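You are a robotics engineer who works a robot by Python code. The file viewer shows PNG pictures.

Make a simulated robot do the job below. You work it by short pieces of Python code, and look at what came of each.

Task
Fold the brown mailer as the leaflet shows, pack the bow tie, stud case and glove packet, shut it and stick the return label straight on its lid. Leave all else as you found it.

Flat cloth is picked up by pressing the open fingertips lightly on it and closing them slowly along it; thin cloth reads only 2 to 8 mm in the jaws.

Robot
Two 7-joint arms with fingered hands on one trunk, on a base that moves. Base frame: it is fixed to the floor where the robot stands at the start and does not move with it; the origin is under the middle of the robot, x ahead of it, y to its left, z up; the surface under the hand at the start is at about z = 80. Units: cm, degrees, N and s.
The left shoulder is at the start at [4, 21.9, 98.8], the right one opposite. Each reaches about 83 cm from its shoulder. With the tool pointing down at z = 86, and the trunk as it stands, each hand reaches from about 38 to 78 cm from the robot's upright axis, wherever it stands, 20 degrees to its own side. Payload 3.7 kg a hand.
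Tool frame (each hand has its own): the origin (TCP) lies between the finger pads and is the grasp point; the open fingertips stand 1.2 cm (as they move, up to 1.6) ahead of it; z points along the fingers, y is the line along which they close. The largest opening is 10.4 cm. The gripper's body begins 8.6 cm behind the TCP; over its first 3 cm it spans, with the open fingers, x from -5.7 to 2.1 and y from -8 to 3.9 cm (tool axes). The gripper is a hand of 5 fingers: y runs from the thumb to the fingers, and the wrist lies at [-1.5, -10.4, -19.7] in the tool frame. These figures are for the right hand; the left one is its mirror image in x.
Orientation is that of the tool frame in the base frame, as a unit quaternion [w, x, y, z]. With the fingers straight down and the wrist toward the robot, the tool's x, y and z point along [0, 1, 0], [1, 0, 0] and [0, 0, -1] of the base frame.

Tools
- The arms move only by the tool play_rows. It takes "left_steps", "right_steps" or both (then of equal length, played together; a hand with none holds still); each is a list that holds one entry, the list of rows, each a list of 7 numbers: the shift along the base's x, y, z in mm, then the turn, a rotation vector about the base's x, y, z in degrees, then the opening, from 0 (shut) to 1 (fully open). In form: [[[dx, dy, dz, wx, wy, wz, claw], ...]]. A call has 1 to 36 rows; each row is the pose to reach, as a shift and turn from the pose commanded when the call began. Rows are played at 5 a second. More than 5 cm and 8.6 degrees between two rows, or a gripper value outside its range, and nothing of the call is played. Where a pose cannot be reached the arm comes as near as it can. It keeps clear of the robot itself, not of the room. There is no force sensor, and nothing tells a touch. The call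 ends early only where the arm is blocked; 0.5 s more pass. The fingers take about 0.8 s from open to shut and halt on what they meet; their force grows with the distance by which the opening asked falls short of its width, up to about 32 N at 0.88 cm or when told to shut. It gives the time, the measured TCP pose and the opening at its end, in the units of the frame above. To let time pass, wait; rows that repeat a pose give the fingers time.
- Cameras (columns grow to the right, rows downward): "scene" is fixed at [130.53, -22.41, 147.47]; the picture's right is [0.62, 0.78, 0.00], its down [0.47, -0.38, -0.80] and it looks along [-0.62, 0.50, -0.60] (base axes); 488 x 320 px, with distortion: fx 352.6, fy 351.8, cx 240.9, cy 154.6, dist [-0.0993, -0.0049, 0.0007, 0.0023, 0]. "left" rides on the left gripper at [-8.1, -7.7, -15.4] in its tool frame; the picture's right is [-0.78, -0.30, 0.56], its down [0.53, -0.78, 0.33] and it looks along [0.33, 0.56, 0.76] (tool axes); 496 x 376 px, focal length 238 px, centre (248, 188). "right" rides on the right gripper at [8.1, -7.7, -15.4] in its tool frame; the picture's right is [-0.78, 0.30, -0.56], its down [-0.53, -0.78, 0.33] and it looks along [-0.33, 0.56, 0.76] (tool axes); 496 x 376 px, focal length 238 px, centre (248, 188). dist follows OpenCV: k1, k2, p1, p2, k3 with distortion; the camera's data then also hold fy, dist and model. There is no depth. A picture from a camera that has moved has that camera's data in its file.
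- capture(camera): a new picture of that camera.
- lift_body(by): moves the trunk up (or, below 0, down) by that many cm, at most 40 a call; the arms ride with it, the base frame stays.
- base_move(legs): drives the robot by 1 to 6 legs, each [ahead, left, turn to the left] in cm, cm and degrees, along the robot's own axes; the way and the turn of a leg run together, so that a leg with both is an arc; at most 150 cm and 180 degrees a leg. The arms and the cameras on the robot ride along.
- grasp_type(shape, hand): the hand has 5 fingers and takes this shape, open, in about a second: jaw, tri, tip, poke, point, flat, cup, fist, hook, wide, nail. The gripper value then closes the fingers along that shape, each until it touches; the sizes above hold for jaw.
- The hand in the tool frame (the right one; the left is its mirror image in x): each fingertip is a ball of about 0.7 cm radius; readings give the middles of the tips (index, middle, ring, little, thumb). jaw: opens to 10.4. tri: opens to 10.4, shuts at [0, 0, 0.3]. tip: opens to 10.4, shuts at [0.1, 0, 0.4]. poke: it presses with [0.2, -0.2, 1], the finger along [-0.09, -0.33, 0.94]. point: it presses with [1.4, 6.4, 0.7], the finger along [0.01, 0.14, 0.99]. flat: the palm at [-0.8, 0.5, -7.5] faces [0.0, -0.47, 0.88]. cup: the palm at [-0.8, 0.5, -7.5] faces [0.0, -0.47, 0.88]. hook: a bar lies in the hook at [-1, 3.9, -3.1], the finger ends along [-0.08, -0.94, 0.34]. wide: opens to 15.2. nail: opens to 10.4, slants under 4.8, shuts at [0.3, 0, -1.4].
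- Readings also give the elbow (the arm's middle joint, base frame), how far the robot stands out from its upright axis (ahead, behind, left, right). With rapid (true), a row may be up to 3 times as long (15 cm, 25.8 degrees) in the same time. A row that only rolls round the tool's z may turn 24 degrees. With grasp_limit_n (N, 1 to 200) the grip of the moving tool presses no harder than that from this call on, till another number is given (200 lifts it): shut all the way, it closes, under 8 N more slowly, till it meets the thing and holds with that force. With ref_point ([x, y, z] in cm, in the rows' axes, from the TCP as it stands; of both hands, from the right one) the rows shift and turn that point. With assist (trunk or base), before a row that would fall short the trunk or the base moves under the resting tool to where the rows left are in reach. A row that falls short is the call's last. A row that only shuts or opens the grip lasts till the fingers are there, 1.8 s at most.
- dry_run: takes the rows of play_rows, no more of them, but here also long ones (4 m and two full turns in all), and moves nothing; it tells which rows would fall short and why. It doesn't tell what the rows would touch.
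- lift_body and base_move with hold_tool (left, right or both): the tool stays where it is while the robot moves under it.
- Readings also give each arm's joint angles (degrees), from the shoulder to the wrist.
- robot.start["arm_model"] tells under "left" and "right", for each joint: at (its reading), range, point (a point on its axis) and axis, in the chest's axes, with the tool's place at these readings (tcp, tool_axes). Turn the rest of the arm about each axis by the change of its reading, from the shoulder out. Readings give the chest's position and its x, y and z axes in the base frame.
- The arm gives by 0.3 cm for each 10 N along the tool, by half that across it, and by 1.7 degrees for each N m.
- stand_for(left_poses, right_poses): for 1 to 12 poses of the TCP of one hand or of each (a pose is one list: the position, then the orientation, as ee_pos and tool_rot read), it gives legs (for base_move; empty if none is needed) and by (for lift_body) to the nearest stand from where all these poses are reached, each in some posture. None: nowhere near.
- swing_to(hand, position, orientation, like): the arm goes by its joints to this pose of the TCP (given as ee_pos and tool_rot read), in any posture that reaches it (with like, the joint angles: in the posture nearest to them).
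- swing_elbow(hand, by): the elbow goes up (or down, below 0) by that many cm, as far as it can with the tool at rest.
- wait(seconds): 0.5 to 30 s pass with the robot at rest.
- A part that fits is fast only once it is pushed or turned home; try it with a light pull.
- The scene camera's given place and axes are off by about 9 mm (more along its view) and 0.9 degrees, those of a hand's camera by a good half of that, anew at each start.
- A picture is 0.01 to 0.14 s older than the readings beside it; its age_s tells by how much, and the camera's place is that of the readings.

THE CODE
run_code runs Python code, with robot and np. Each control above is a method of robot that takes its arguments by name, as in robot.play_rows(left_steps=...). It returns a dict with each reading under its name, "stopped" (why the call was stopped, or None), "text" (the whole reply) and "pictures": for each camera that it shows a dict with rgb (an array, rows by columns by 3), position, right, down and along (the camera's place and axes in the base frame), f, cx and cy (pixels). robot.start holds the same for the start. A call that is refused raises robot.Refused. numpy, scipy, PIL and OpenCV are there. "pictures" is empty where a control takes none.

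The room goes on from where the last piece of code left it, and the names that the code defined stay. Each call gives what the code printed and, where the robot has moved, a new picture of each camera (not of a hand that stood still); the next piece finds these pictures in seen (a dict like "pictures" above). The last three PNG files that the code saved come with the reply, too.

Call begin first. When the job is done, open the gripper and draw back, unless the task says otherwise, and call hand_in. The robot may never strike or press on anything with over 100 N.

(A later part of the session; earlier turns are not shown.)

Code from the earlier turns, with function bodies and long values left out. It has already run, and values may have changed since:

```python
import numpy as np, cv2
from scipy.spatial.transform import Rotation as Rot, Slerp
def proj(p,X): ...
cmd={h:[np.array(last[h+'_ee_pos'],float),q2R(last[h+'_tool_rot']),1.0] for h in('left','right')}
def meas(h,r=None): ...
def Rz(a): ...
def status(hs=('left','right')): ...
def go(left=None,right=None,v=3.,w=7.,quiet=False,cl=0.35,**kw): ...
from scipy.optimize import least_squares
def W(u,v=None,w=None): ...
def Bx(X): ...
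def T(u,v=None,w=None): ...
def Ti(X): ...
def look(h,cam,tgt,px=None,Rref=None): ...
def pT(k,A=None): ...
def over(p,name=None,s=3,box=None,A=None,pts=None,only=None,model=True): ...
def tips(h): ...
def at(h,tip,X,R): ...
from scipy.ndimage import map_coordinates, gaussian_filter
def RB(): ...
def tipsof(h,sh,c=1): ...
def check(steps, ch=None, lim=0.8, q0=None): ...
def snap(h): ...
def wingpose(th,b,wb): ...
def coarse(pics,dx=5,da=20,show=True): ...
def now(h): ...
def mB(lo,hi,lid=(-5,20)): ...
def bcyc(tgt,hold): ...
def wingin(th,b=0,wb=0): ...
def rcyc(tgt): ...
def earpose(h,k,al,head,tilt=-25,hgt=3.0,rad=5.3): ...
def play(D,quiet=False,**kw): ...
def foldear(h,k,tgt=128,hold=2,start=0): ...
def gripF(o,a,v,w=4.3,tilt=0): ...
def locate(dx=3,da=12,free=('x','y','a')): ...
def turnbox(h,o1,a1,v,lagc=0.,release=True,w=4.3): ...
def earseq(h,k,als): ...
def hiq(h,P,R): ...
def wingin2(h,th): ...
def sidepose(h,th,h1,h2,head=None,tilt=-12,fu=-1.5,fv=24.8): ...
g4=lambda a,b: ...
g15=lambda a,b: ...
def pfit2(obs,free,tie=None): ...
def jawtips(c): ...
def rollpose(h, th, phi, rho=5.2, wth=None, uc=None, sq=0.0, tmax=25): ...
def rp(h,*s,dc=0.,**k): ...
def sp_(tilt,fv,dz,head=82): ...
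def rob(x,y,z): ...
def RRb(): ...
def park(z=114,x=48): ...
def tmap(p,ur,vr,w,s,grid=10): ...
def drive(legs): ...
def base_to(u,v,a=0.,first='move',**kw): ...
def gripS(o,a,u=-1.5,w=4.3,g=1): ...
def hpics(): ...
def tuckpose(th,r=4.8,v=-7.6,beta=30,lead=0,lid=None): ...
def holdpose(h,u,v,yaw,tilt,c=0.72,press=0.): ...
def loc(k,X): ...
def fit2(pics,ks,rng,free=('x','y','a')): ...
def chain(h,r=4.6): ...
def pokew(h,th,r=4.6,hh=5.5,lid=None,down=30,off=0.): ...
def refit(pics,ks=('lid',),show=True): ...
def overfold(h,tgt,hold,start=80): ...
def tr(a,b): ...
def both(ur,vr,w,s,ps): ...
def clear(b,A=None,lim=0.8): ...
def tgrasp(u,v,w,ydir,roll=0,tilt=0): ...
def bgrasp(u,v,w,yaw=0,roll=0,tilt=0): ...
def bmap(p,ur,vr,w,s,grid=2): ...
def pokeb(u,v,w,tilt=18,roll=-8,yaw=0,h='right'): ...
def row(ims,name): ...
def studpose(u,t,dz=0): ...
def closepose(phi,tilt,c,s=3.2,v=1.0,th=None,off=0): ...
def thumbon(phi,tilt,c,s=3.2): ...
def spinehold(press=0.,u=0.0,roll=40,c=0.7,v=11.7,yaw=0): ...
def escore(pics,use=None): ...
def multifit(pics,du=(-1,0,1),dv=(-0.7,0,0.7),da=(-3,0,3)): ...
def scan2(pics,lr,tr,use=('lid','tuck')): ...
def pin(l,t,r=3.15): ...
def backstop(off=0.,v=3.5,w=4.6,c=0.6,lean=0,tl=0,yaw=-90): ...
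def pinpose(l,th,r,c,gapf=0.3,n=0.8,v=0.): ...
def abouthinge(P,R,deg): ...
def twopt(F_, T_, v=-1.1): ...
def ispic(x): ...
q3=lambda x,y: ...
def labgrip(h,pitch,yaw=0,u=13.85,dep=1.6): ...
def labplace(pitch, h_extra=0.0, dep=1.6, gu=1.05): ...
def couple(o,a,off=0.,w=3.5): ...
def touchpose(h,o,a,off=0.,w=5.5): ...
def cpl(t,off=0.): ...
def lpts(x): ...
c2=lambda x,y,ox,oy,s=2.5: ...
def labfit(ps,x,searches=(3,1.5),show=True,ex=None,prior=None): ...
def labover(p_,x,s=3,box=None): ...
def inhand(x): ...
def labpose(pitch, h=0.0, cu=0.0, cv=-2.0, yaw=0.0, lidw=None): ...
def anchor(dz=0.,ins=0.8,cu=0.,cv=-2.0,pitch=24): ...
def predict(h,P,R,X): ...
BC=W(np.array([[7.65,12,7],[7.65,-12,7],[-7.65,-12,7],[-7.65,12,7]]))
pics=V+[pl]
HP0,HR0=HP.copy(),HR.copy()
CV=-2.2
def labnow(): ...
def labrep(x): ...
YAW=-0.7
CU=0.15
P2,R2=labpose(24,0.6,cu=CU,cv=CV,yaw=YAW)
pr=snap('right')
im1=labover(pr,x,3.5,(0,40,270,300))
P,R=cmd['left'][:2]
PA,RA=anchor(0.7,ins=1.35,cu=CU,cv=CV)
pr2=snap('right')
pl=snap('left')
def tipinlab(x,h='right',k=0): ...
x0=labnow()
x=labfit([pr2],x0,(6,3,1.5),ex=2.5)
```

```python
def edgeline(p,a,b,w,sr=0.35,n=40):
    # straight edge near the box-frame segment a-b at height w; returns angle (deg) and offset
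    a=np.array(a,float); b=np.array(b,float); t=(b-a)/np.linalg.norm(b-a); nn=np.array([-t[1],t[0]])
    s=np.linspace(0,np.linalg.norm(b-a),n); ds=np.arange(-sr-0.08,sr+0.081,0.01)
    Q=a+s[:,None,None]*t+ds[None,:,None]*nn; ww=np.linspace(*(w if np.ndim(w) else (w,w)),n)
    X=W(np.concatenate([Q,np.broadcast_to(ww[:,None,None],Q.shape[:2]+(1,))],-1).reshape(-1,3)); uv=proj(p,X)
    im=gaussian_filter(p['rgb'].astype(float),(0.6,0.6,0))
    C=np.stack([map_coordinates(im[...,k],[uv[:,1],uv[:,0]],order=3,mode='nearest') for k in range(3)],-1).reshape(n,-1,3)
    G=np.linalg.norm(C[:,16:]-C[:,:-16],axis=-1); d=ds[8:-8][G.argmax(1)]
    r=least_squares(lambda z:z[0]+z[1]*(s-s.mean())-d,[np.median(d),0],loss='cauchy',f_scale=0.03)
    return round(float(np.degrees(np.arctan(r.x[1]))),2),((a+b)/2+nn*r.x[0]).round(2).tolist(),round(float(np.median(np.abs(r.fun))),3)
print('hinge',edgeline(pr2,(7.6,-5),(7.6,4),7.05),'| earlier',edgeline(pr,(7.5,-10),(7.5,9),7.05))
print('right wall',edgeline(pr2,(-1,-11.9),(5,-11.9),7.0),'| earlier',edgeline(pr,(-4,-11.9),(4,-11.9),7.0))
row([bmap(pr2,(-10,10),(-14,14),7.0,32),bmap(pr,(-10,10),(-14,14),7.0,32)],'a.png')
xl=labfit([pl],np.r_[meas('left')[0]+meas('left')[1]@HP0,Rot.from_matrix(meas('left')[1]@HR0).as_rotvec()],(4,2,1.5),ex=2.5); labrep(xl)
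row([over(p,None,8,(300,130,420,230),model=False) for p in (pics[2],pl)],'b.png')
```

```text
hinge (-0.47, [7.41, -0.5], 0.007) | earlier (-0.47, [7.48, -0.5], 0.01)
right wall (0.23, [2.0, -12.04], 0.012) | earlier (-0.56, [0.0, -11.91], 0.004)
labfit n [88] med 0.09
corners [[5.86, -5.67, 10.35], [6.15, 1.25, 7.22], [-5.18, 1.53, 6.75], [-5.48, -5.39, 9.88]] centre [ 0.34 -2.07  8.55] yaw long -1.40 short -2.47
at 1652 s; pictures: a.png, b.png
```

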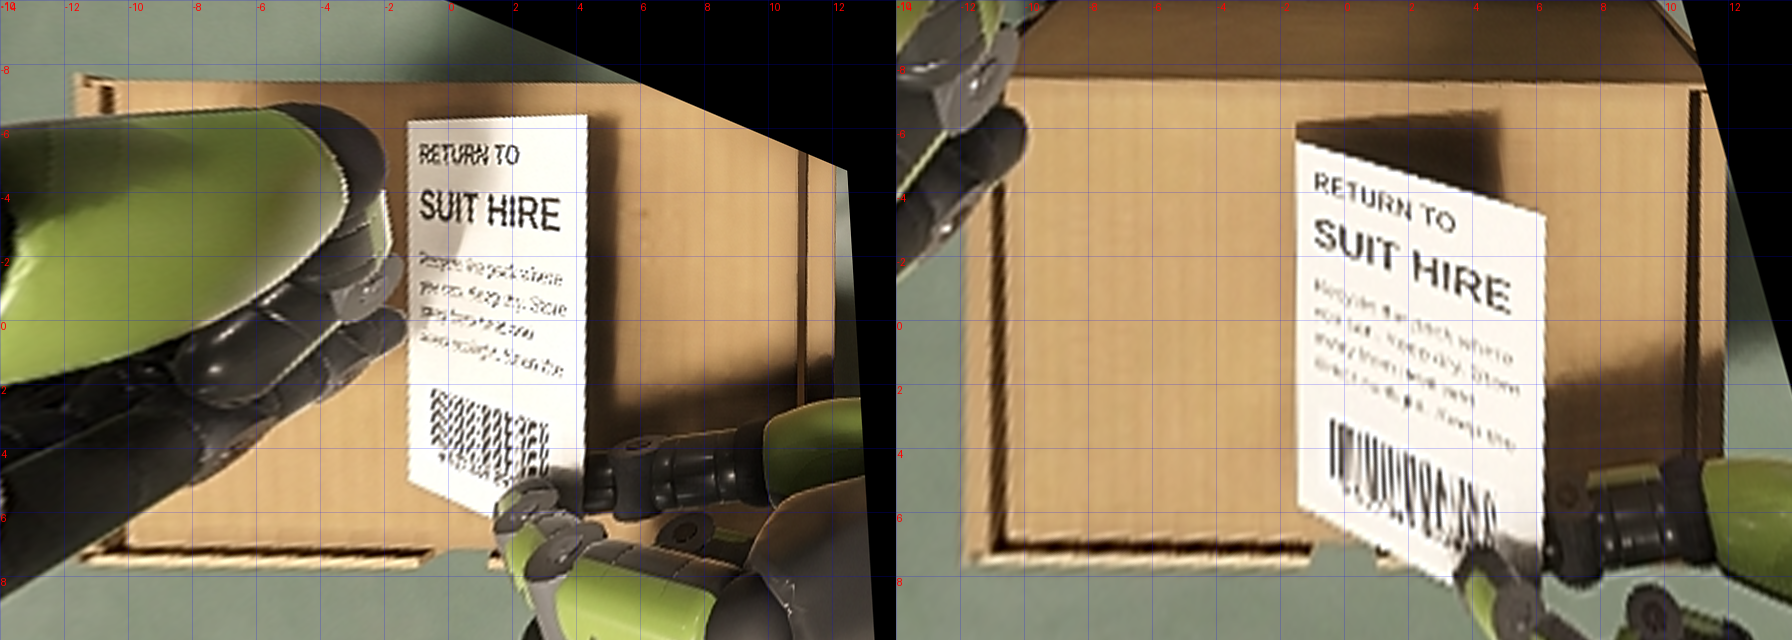

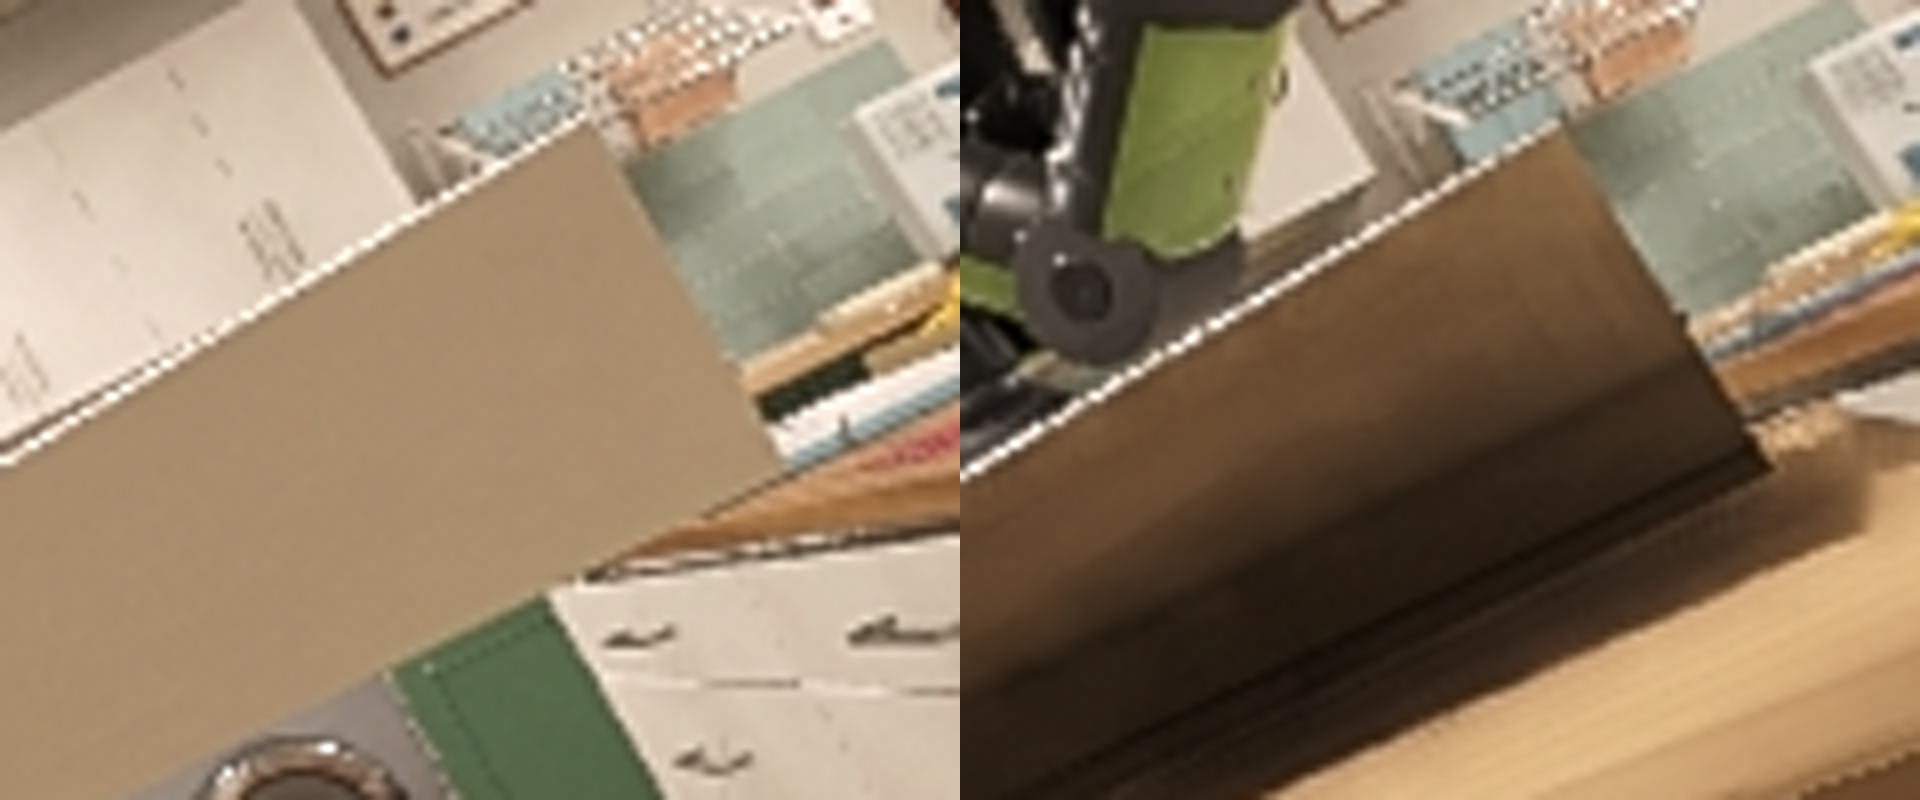

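```python
P,R=cmd['left'][:2]; piv=lpts(x)[2]; Q=Rz(0.9)
go(left=[(piv+Q@(P-piv),Q@R)],w=0.3,quiet=True)
P,R=cmd['right'][:2]
go(right=[(P+[0,0,-1.25],R)],v=0.25)
robot.wait(seconds=0.5); status(); pr2=snap('right'); pl=snap('left')
x=labfit([pr2],x,(8,4,1.5),ex=2.5); labrep(x)
print('tip in label',tipinlab(x).round(2),Bx(tips('right')[0]).round(2),Bx(tips('left')[[0,4]]).round(2))
print('hinge',edgeline(pr2,(7.5,-4),(7.5,4),7.05))
labover(pr2,x,4,(100,130,330,376)).save('b.png'); over(pl,'c.png',6,(200,130,440,300),model=False)
```

```text
right pos [71.21  0.23 88.56] err [-0.25  0.04  0.39] rot err 0.4 gap 0.02 J [68.9, 2.8, -78.7, 74.4, 35.8, -59.5, 46.3] elb [84.11, 39.74, 105.52]
left pos [75.85 -5.4  89.78] err [ 0.07 -0.17  0.15] rot err 0.2 gap 0.24 J [-2.1, 26.1, -13.2, 101.9, 23.9, 11.3, 5.6] elb [127.42, -7.1, 87.96]
right pos [71.21  0.23 88.56] err [-0.25  0.04  0.39] rot err 0.4 gap 0.02 J [68.9, 2.8, -78.7, 74.4, 35.8, -59.5, 46.3] elb [84.11, 39.74, 105.52]
labfit n [112] med 0.10
corners [[5.95, -5.53, 10.34], [6.1, 1.33, 7.07], [-5.24, 1.44, 6.76], [-5.4, -5.42, 10.03]] centre [ 0.35 -2.05  8.55] yaw long -0.56 short -1.31
tip in label [-0.23  2.9   0.7 ] [0.17 0.87 7.93] [[-4.29 -3.97  9.72]
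 [-4.35 -4.44  8.84]]
hinge (-0.43, [7.34, 0.0], 0.005)
at 1655 s; pictures: scene, right, b.png, c.png
```

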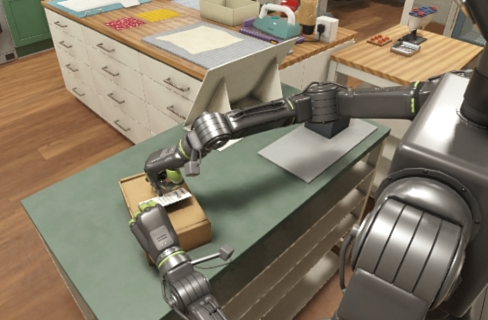

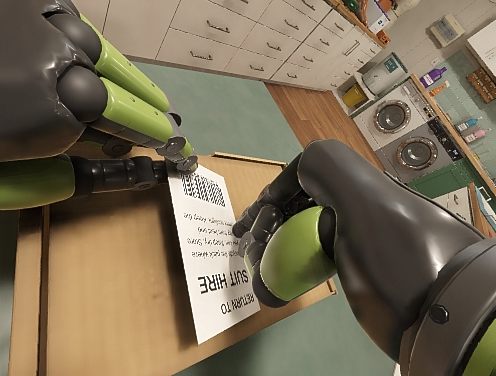

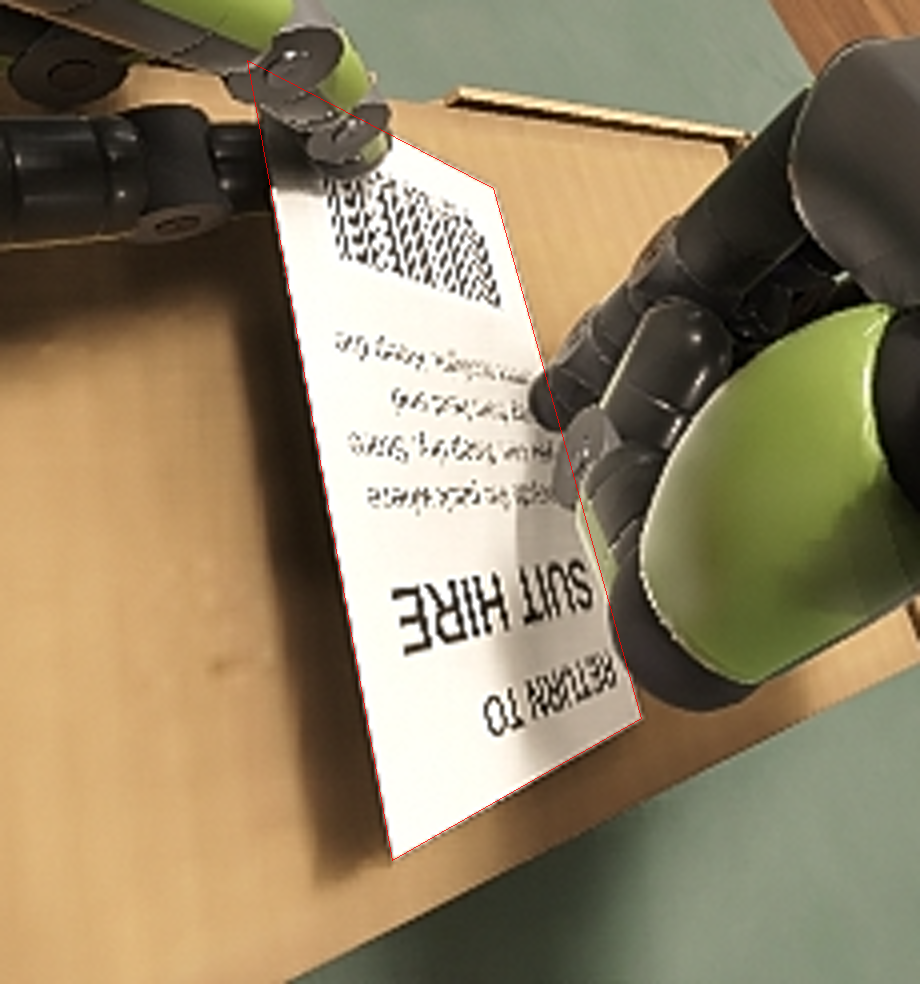

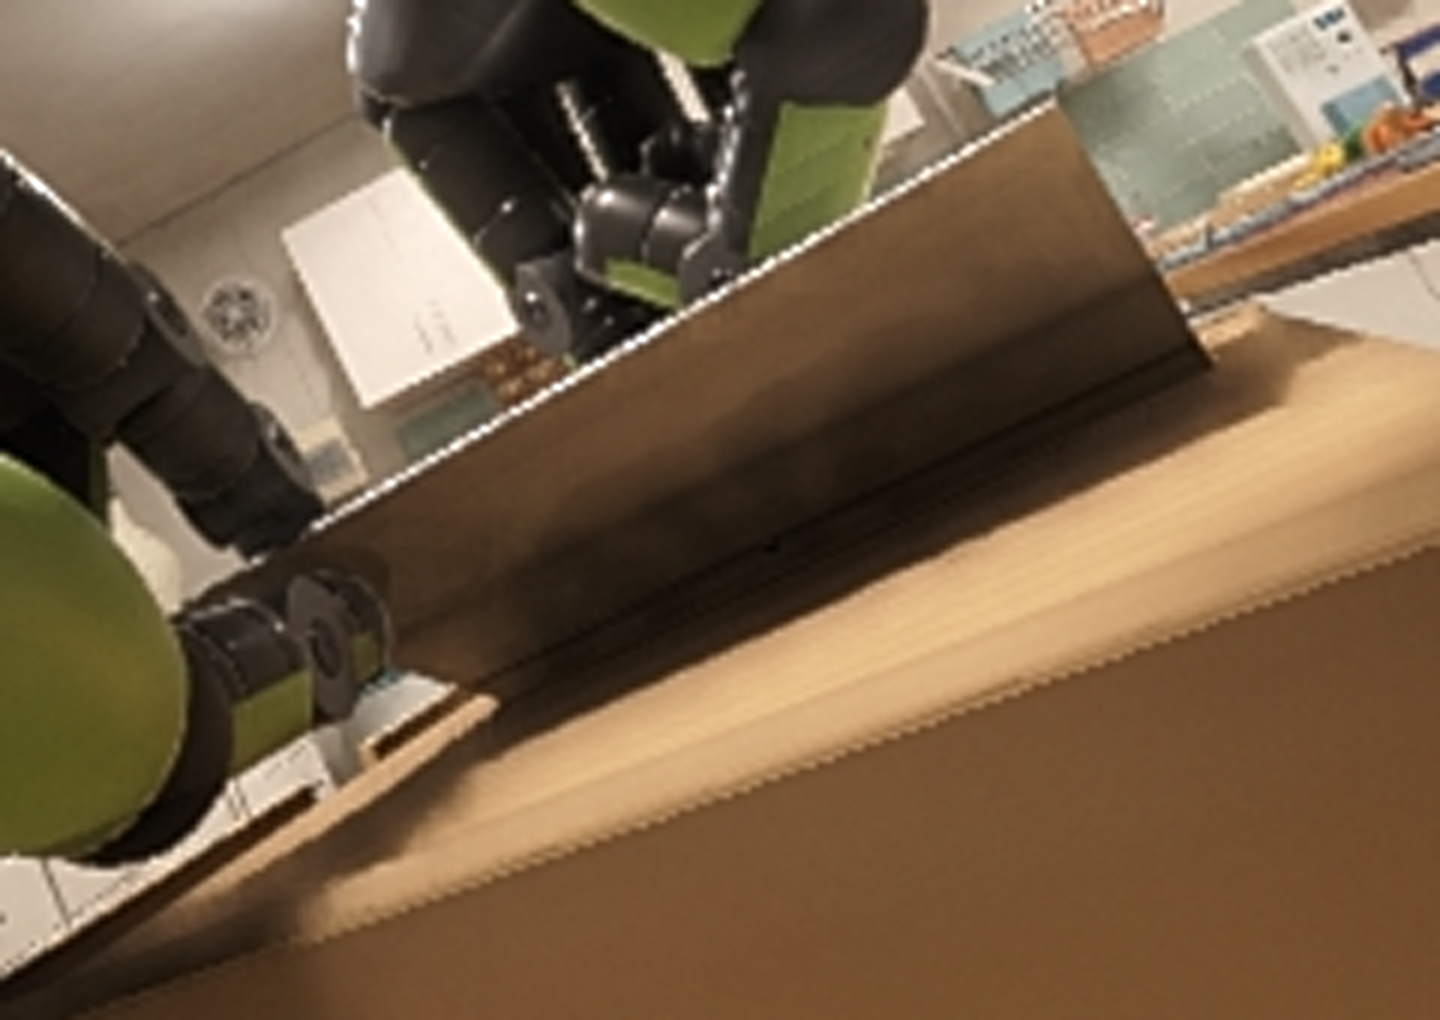

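```python
P,R=cmd['left'][:2]; Pr,Rr=cmd['right'][:2]
go(left=[(P,R,0.035),(P,R,0.07),(P,R,0.07)],right=[(Pr,Rr),(Pr+[0,0,-0.05],Rr),(Pr+[0,0,-0.1],Rr)])
pr2=snap('right'); x=labfit([pr2],x,(8,4,1.5),ex=2.5); labrep(x); print(Bx(tips('left')[[0,4]]).round(2))
im1=labover(pr2,x,3.5,(100,130,330,376))
P,R=cmd['left'][:2]; Pr,Rr=cmd['right'][:2]
go(left=[(P+RB()@[0,-1.0,0.1],R)],right=[(Pr+[0,0,-0.1],Rr)],v=0.2)
pr2=snap('right'); pl=snap('left'); x=labfit([pr2],x,(10,5,1.5),ex=2.5); labrep(x); print(Bx(tips('left')[[0,4]]).round(2))
row([im1,labover(pr2,x,3.5,(100,130,330,376))],'a.png')
```

```text
left pos [75.85 -5.42 89.78] err [ 0.07 -0.19  0.15] rot err 0.2 gap 0.51 J [-2.1, 26.1, -13.2, 101.9, 23.9, 11.3, 5.6] elb [127.42, -7.1, 87.96]
right pos [71.33  0.2  88.41] err [-0.13  0.01  0.34] rot err 0.4 gap 0.02 J [68.8, 2.8, -78.7, 74.2, 35.7, -59.3, 46.3] elb [84.33, 39.72, 105.76]
labfit n [106] med 0.10
corners [[6.01, -5.6, 10.17], [6.2, 1.31, 7.02], [-5.14, 1.48, 6.71], [-5.33, -5.43, 9.87]] centre [ 0.43 -2.06  8.44] yaw long -0.87 short -1.57
[[-4.37 -3.84  9.96]
 [-4.22 -4.61  8.57]]
left pos [76.87 -5.5  89.7 ] err [ 0.1  -0.12 -0.03] rot err 0.5 gap 0.56 J [-3.9, 26.9, -12.4, 103.3, 24.1, 11.6, 5.8] elb [128.27, -7.45, 87.99]
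right pos [71.3   0.17 88.39] err [-0.16 -0.02  0.42] rot err 0.5 gap 0.02 J [68.7, 2.7, -78.7, 74.1, 35.5, -59.1, 46.2] elb [84.33, 39.72, 105.76]
labfit n [114] med 0.10
corners [[6.01, -5.83, 9.97], [6.16, 1.22, 7.13], [-5.18, 1.33, 6.8], [-5.33, -5.72, 9.64]] centre [ 0.41 -2.25  8.38] yaw long -0.54 short -1.21
[[-4.3  -4.86  9.88]
 [-4.05 -5.53  8.5 ]]
at 1658 s; pictures: scene, left, a.png
```

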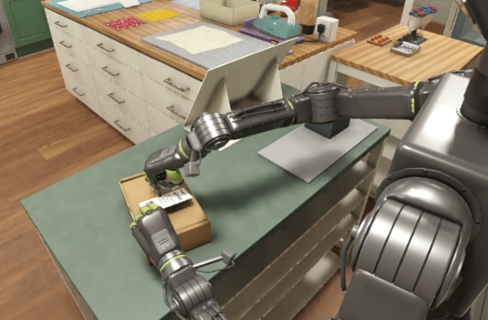

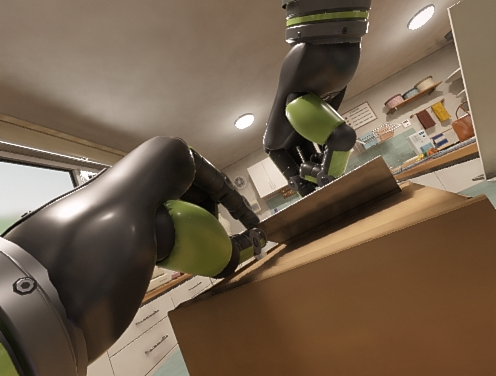

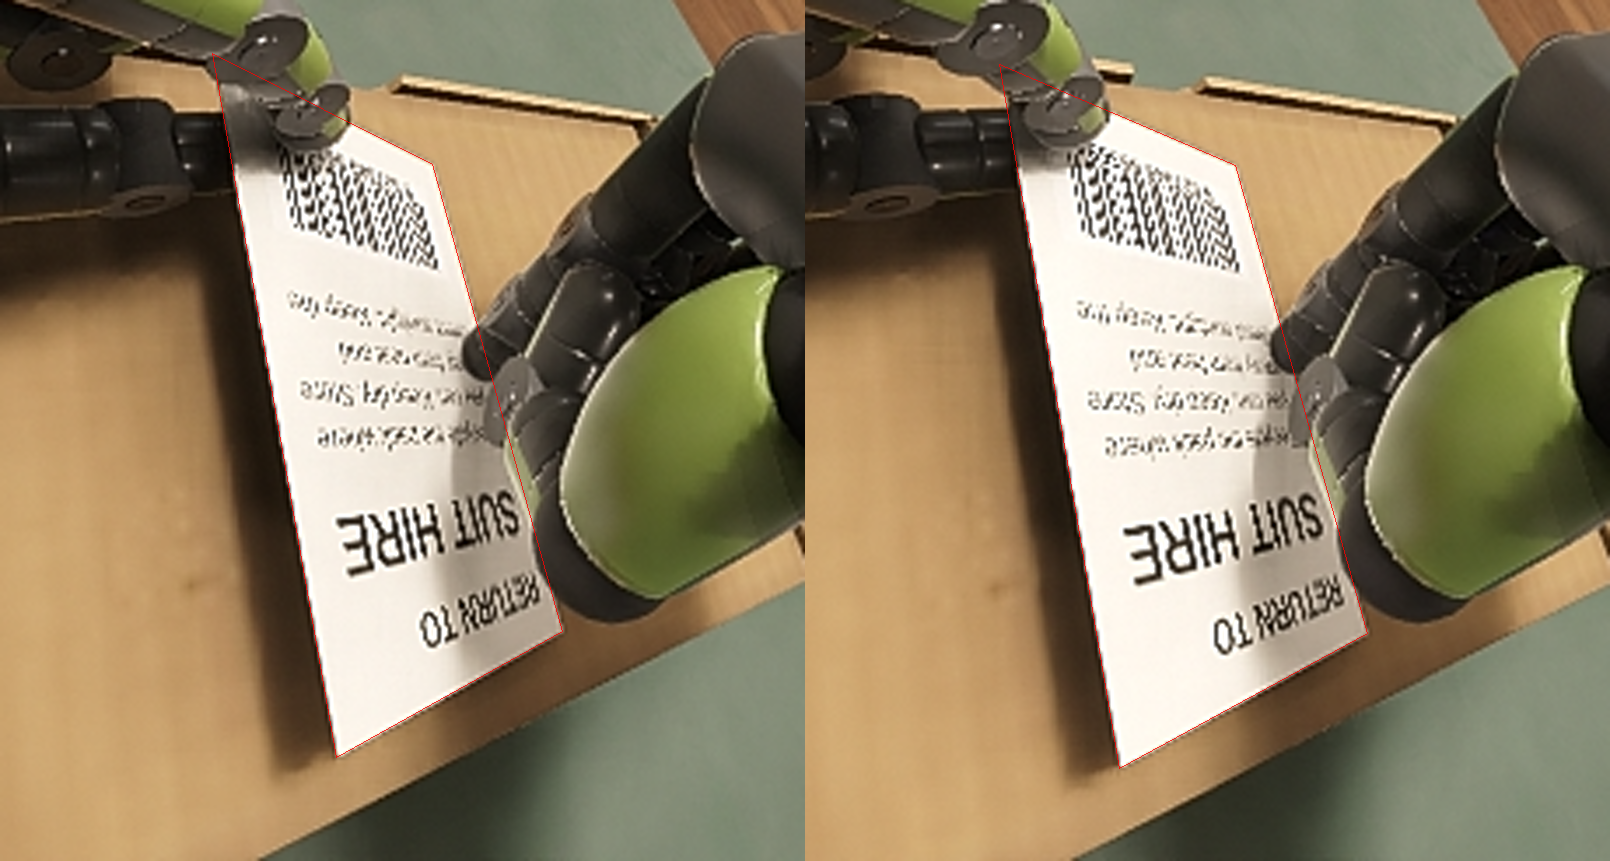

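```python
P,R=cmd['left'][:2]; Pr,Rr=cmd['right'][:2]
go(left=[(P+RB()@[0,-1.8,0.0],R)],right=[(Pr+[0,0,-0.15],Rr)],v=0.2,quiet=True)
go(left=[(P+RB()@[0,-3.5,0.3],R)],v=0.5)
pr2=snap('right'); pl=snap('left')
Rl0=RB()@pT('lid')[0]@np.diag([-1.,1,-1]); xf=np.r_[W(np.array([0.4,-2.5,6.95])),Rot.from_matrix(Rl0@Rz(-0.5)).as_rotvec()]
x=labfit([pr2],xf,(8,4,1.5)); labrep(x); print(Bx(tips('left')[[0,4]]).round(2),Bx(tips('right')[0]).round(2))
print('hinge',edgeline(pr2,(7.5,-3),(7.5,4),7.05))
labover(pr2,x,4,(100,130,330,376)).save('b.png'); over(pl,'c.png',6,(200,130,440,300),model=False)
```

```text
left pos [80.21 -6.11 90.06] err [-0.02 -0.19  0.03] rot err 0.2 gap 0.59 J [-10.5, 29.4, -9.2, 108.4, 24.8, 12.8, 6.4] elb [131.54, -7.74, 88.98]
labfit n [140] med 0.11
corners [[5.93, -6.88, 7.07], [6.27, 0.71, 7.07], [-5.06, 1.22, 6.73], [-5.4, -6.38, 6.73]] centre [ 0.43 -2.83  6.9 ] yaw long -2.57 short -2.57
[[-4.52 -8.1  10.5 ]
 [-4.41 -9.    8.49]] [0.32 0.69 7.57]
hinge (-0.44, [7.34, 0.5], 0.005)
at 1661 s; pictures: scene, left, b.png, c.png
```

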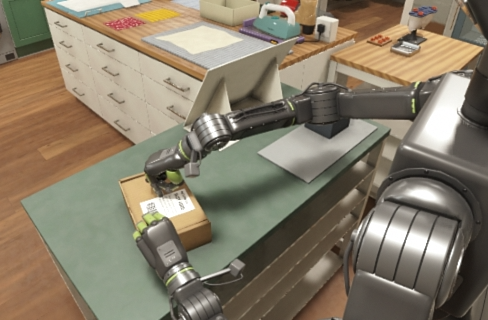

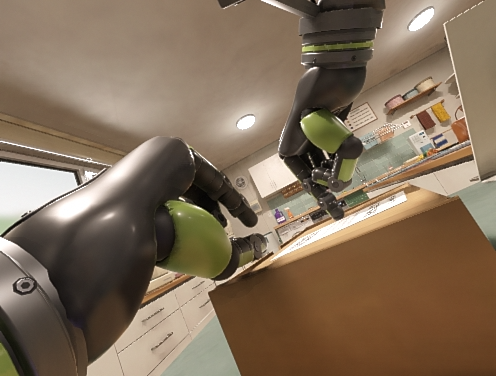

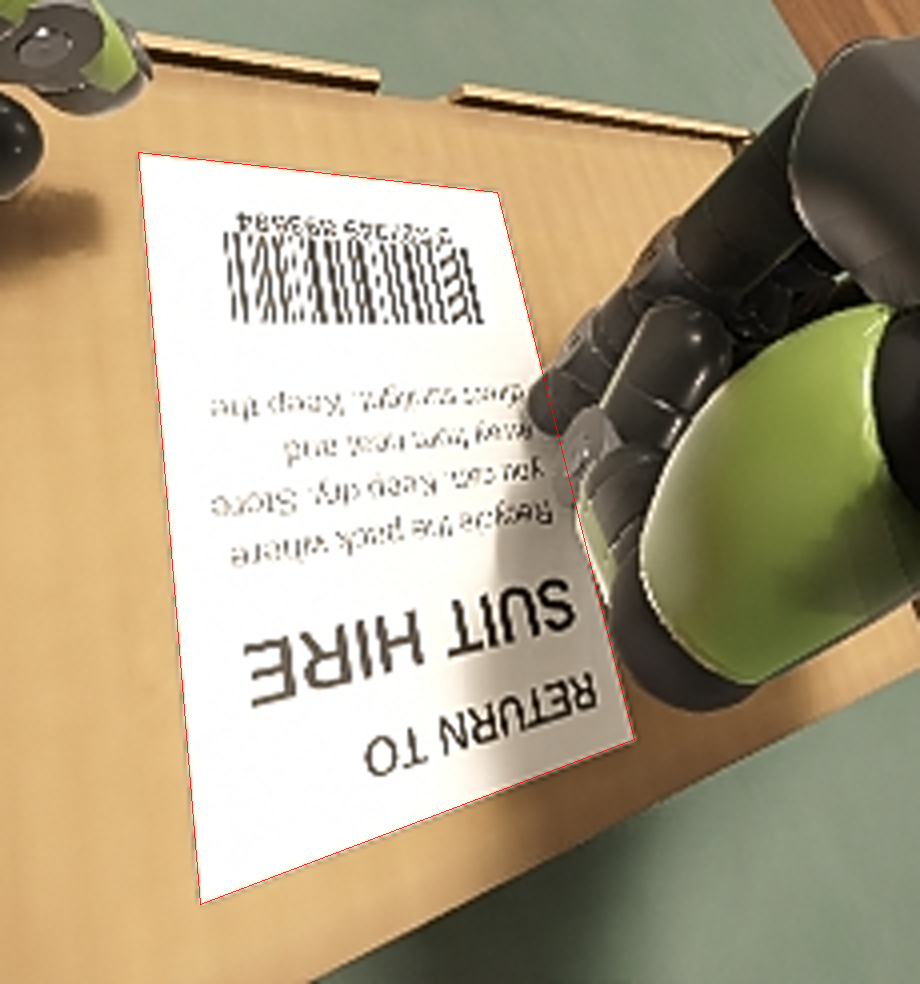

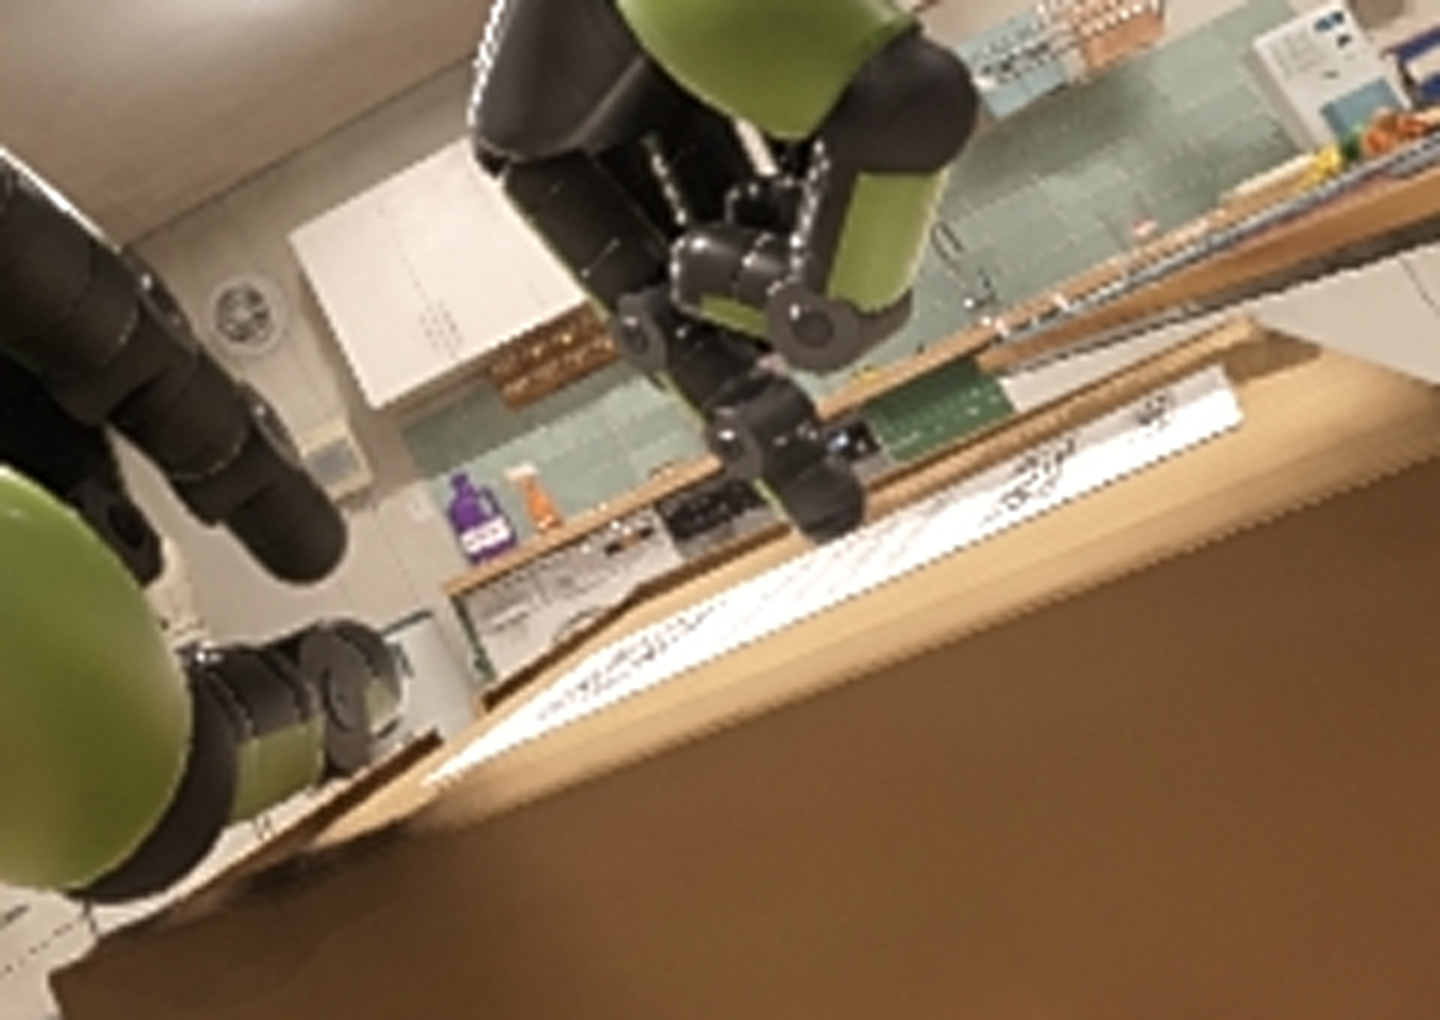

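```python
P,R=cmd['left'][:2]
go(left=[(P+RB()@[0,-1,2],R),(P+RB()@[0,-6,9],R)],v=1.5)
def labvsbox(p,x0):
    x=labfit([p],x0,(8,4,1.5),show=False); labrep(x)
    print('  hinge',edgeline(p,(7.45,-6),(7.45,3),7.05,0.5),'wall',edgeline(p,(-3,-12.0),(3,-12.0),7.0,0.5),'tip',Bx(tips('right')[0]).round(2)); return x
pr2=snap('right'); x=labvsbox(pr2,x)
Pr,Rr=cmd['right'][:2]
go(right=[(Pr+RB()@[-0.35,0.35,0],Rr)],v=0.1)
pr3=snap('right'); x=labvsbox(pr3,x)
row([bmap(p,(-10,10),(-14,14),6.95,32) for p in (pr2,pr3)],'a.png')
```

```text
left pos [86.19 -6.85 98.94] err [ 0.03 -0.02 -0.09] rot err 0.3 gap 0.59 J [-21.9, 33.1, 5.5, 129.5, 28.9, 0.1, 9.6] elb [137.32, -8.47, 91.6]
corners [[5.95, -6.62, 6.99], [6.28, 0.97, 7.0], [-5.05, 1.47, 6.72], [-5.38, -6.13, 6.71]] centre [ 0.45 -2.58  6.86] yaw long -2.51 short -2.51
  hinge (-0.44, [7.33, -1.5], 0.007) wall (-0.15, [0.0, -11.79], 0.012) tip [-0.15  0.76  7.52]
right pos [70.95 -0.28 88.13] err [-0.11 -0.18  0.31] rot err 0.2 gap 0.02 J [68.6, 2.1, -78.6, 72.3, 36.0, -58.1, 45.4] elb [84.11, 39.41, 105.61]
corners [[5.95, -6.82, 7.01], [6.29, 0.77, 7.0], [-5.04, 1.28, 6.7], [-5.39, -6.31, 6.71]] centre [ 0.45 -2.77  6.85] yaw long -2.58 short -2.58
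  hinge (-0.37, [7.32, -1.5], 0.007) wall (-0.1, [0.0, -11.98], 0.021) tip [-0.57  1.26  7.38]
at 1666 s; pictures: scene, left, a.png
```

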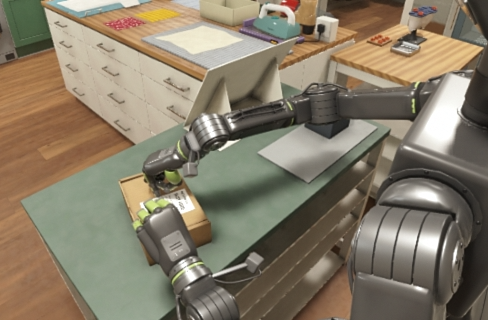

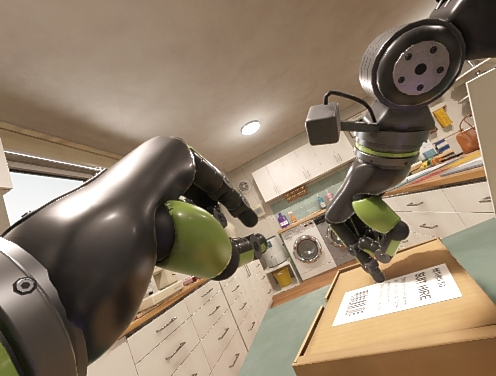

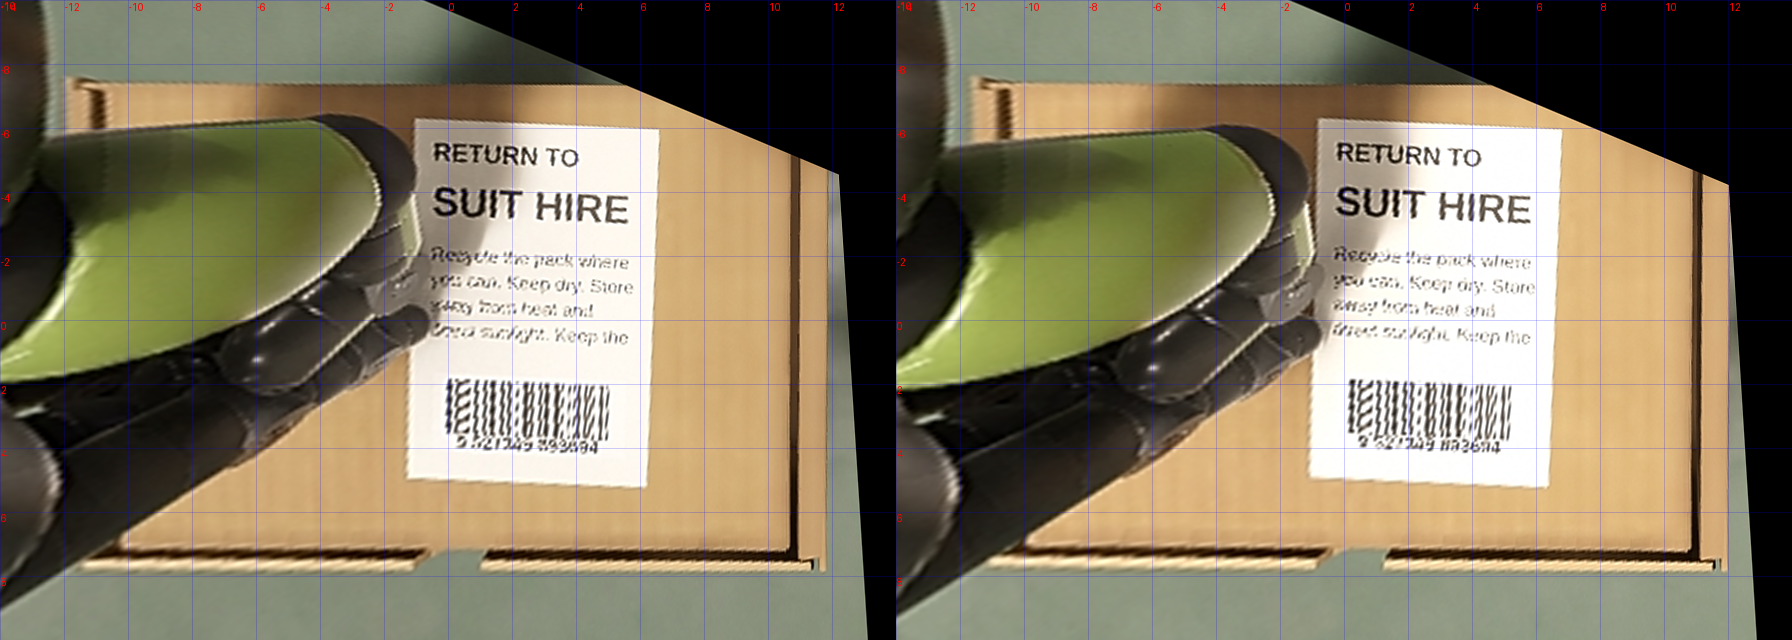

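```python
def lidw(u): return 6.86+0.027*(u-0.45)
def pk(u,v,dz,R=None):
    R=RA if R is None else R
    return at('right',tipsof('right','poke')[0],W(np.array([u,v,lidw(u)+0.70+dz])),R),R
P,R=cmd['left'][:2]
go(left=[(P+RB()@[-3,-3,4],R)],v=1.5,quiet=True)
check([{'left':(*cmd['left'][:2],'tip',0.07),'right':(*pk(5.2,-7.6,0),'poke',0)}],None,2)
Pr,Rr=cmd['right'][:2]
go(right=[(Pr+[0,0,1.5],Rr)],v=0.5,quiet=True)
go(right=[pk(5.2,-7.6,1.2)],v=1.2)
pr2=snap('right'); x=labvsbox(pr2,x)
go(right=[pk(5.2,-7.6,-0.22)],v=0.3)
pr3=snap('right'); pl=snap('left'); x=labvsbox(pr3,x); print(tipinlab(x))
row([over(p,None,2,model=False) for p in (pl,pr3)],'a.png')
```

```text
0   L [-28, 41, 17, 133, 42, 0, 7] {} R [59, 8, -75, 99, 25, -75, 53] {'B': ('idx2', 1.5), 'lid': ('idx2', 0.0)} M('cam', 'cam', 10.0)
right pos [80.28  3.89 89.78] err [-0.11 -0.04  0.26] rot err 0.2 gap 0.02 J [66.2, 9.2, -81.1, 99.4, 29.2, -73.4, 59.5] elb [84.24, 43.31, 104.33]
corners [[5.99, -6.79, 7.01], [6.33, 0.8, 7.05], [-5.0, 1.32, 6.71], [-5.35, -6.27, 6.66]] centre [ 0.49 -2.74  6.86] yaw long -2.64 short -2.63
  hinge (-2.72, [7.77, -1.5], 0.127) wall (-0.43, [0.0, -12.01], 0.005) tip [ 5.26 -7.65  9.05]
right pos [80.38  3.88 88.37] err [-0.01 -0.05  0.27] rot err 0.4 gap 0.02 J [64.8, 9.2, -81.9, 98.5, 27.5, -71.9, 59.6] elb [84.34, 43.19, 103.73]
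corners [[6.37, -7.02, 7.3], [6.63, 0.58, 7.25], [-4.71, 0.97, 7.04], [-4.97, -6.63, 7.09]] centre [ 0.83 -3.03  7.17] yaw long -1.99 short -2.00
  hinge (-0.46, [7.93, -1.5], 0.041) wall (-0.52, [0.0, -12.04], 0.004) tip [ 5.18 -7.63  7.65]
[ 4.51473795 -4.45032976  0.36781715]
at 1672 s; pictures: scene, right, left, a.png
```

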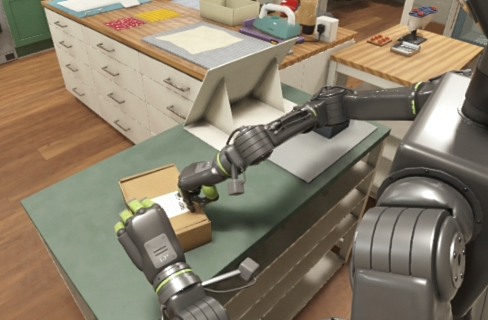

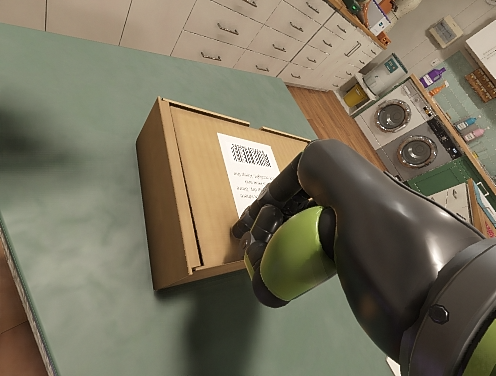

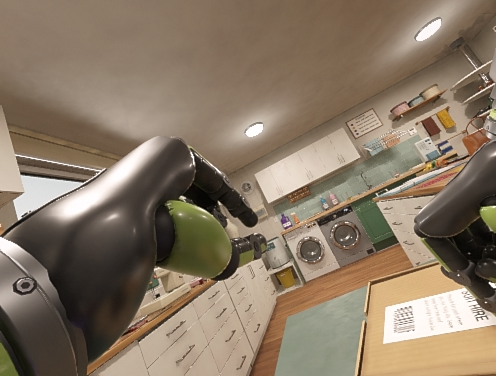

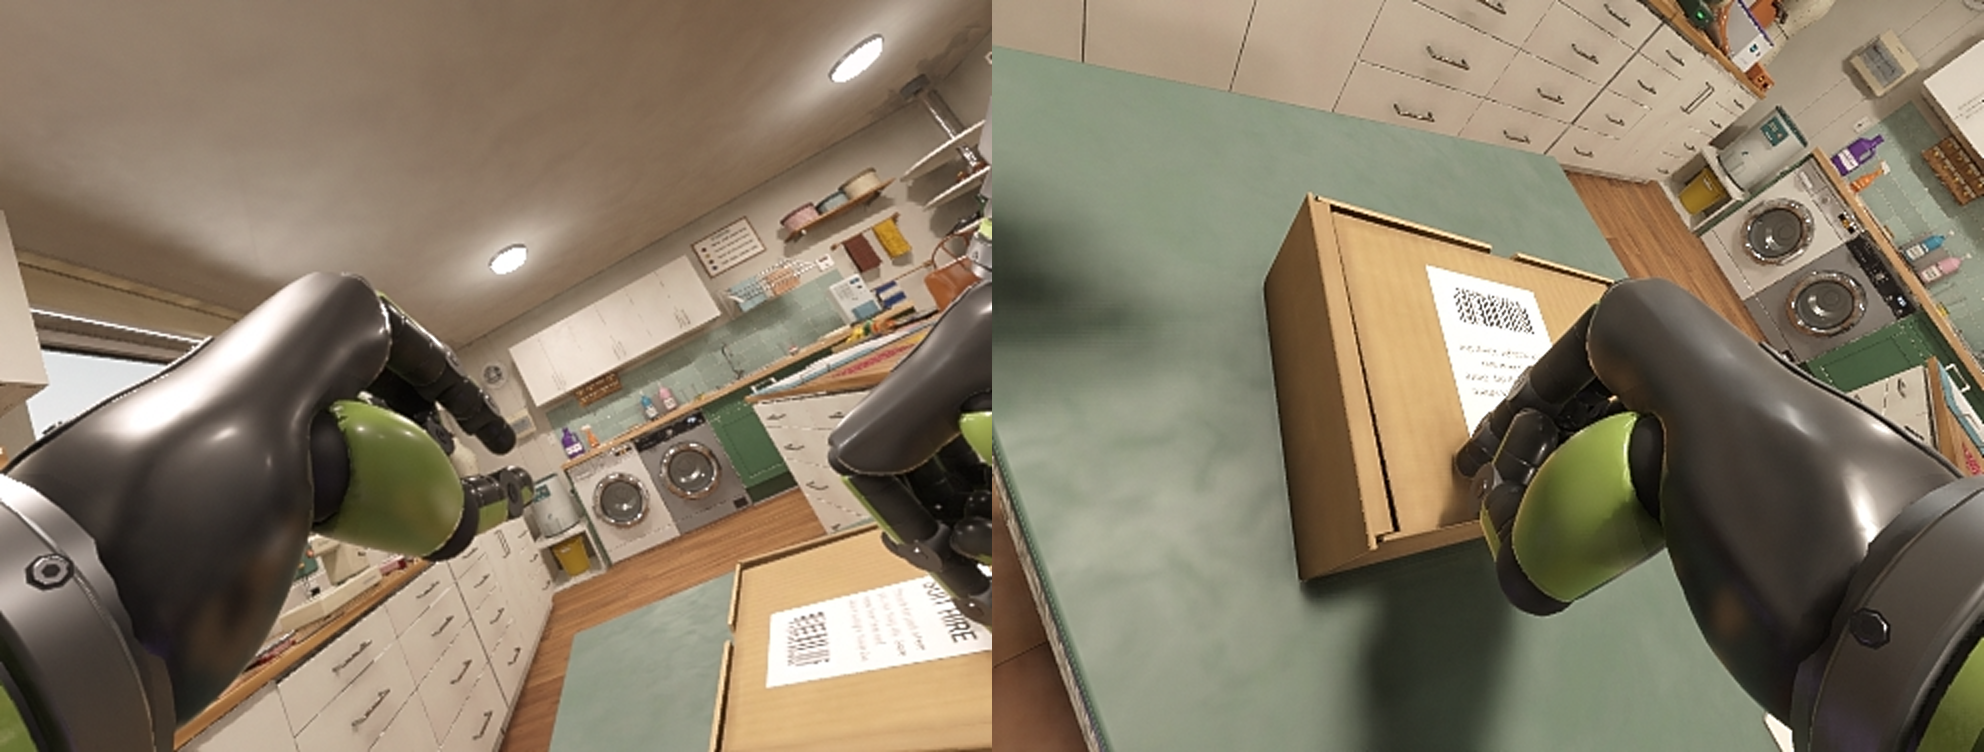

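```python
go(right=[pk(5.2,-7.5,-0.3),pk(5.2,-6.5,-0.3)],v=0.12)
print(Bx(tips('right')[0]))
Pr,Rr=cmd['right'][:2]
go(right=[(Pr+[0,0,2],Rr)],v=0.5,quiet=True)
Pv,Rv=look('right',T(22,10,32),W(np.array([0,-2,7.])),(135,195),RA)
check([{'left':(*cmd['left'][:2],'tip',0.07),'right':(Pv,Rv,'poke',0)}],None,3); print(Ti(Pv),predict('right',Pv,Rv,BC))
go(right=[(Pr+[0,0,5],Rr),(Pv,Rv)],v=2,w=4); robot.wait(seconds=0.5)
pr2=snap('right'); x=labvsbox(pr2,np.r_[W(np.array([0.45,-2.74,6.86])),Rot.from_matrix(Rl0@Rz(-2.5)).as_rotvec()])
row([labover(pr2,x,2.5,(0,60,300,340)),bmap(pr2,(-10,10),(-14,14),6.95,32)],'a.png')
```

```text
right pos [79.26  3.85 88.31] err [-0.04 -0.24  0.29] rot err 0.4 gap 0.02 J [64.9, 9.7, -81.4, 97.1, 28.3, -70.3, 58.3] elb [83.87, 43.57, 103.71]
[ 5.42768677 -6.81515652  7.78787453]
0   L [-29, 41, 17, 133, 42, 0, 7] {} R [72, 14, -64, 72, 67, -64, 18] {} M('idx2', 'cam', 23.1)
[13.13979115  7.38649332 15.29986581] [[267, 253], [-14, 281], [31, 124], [245, 147]]
right pos [66.91  7.62 95.68] err [-0.16 -0.14 -0.02] rot err 0.3 gap 0.02 J [73.2, 14.3, -66.1, 71.4, 68.9, -61.9, 18.7] elb [82.13, 45.88, 108.76]
corners [[5.91, -6.76, 6.89], [6.28, 0.84, 6.99], [-5.05, 1.39, 6.75], [-5.43, -6.2, 6.64]] centre [ 0.43 -2.68  6.82] yaw long -2.83 short -2.81
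  hinge (-0.41, [7.38, -1.5], 0.005) wall (-0.07, [0.0, -11.87], 0.01) tip [ 6.94  6.06 15.07]
at 1679 s; pictures: scene, right, a.png
```

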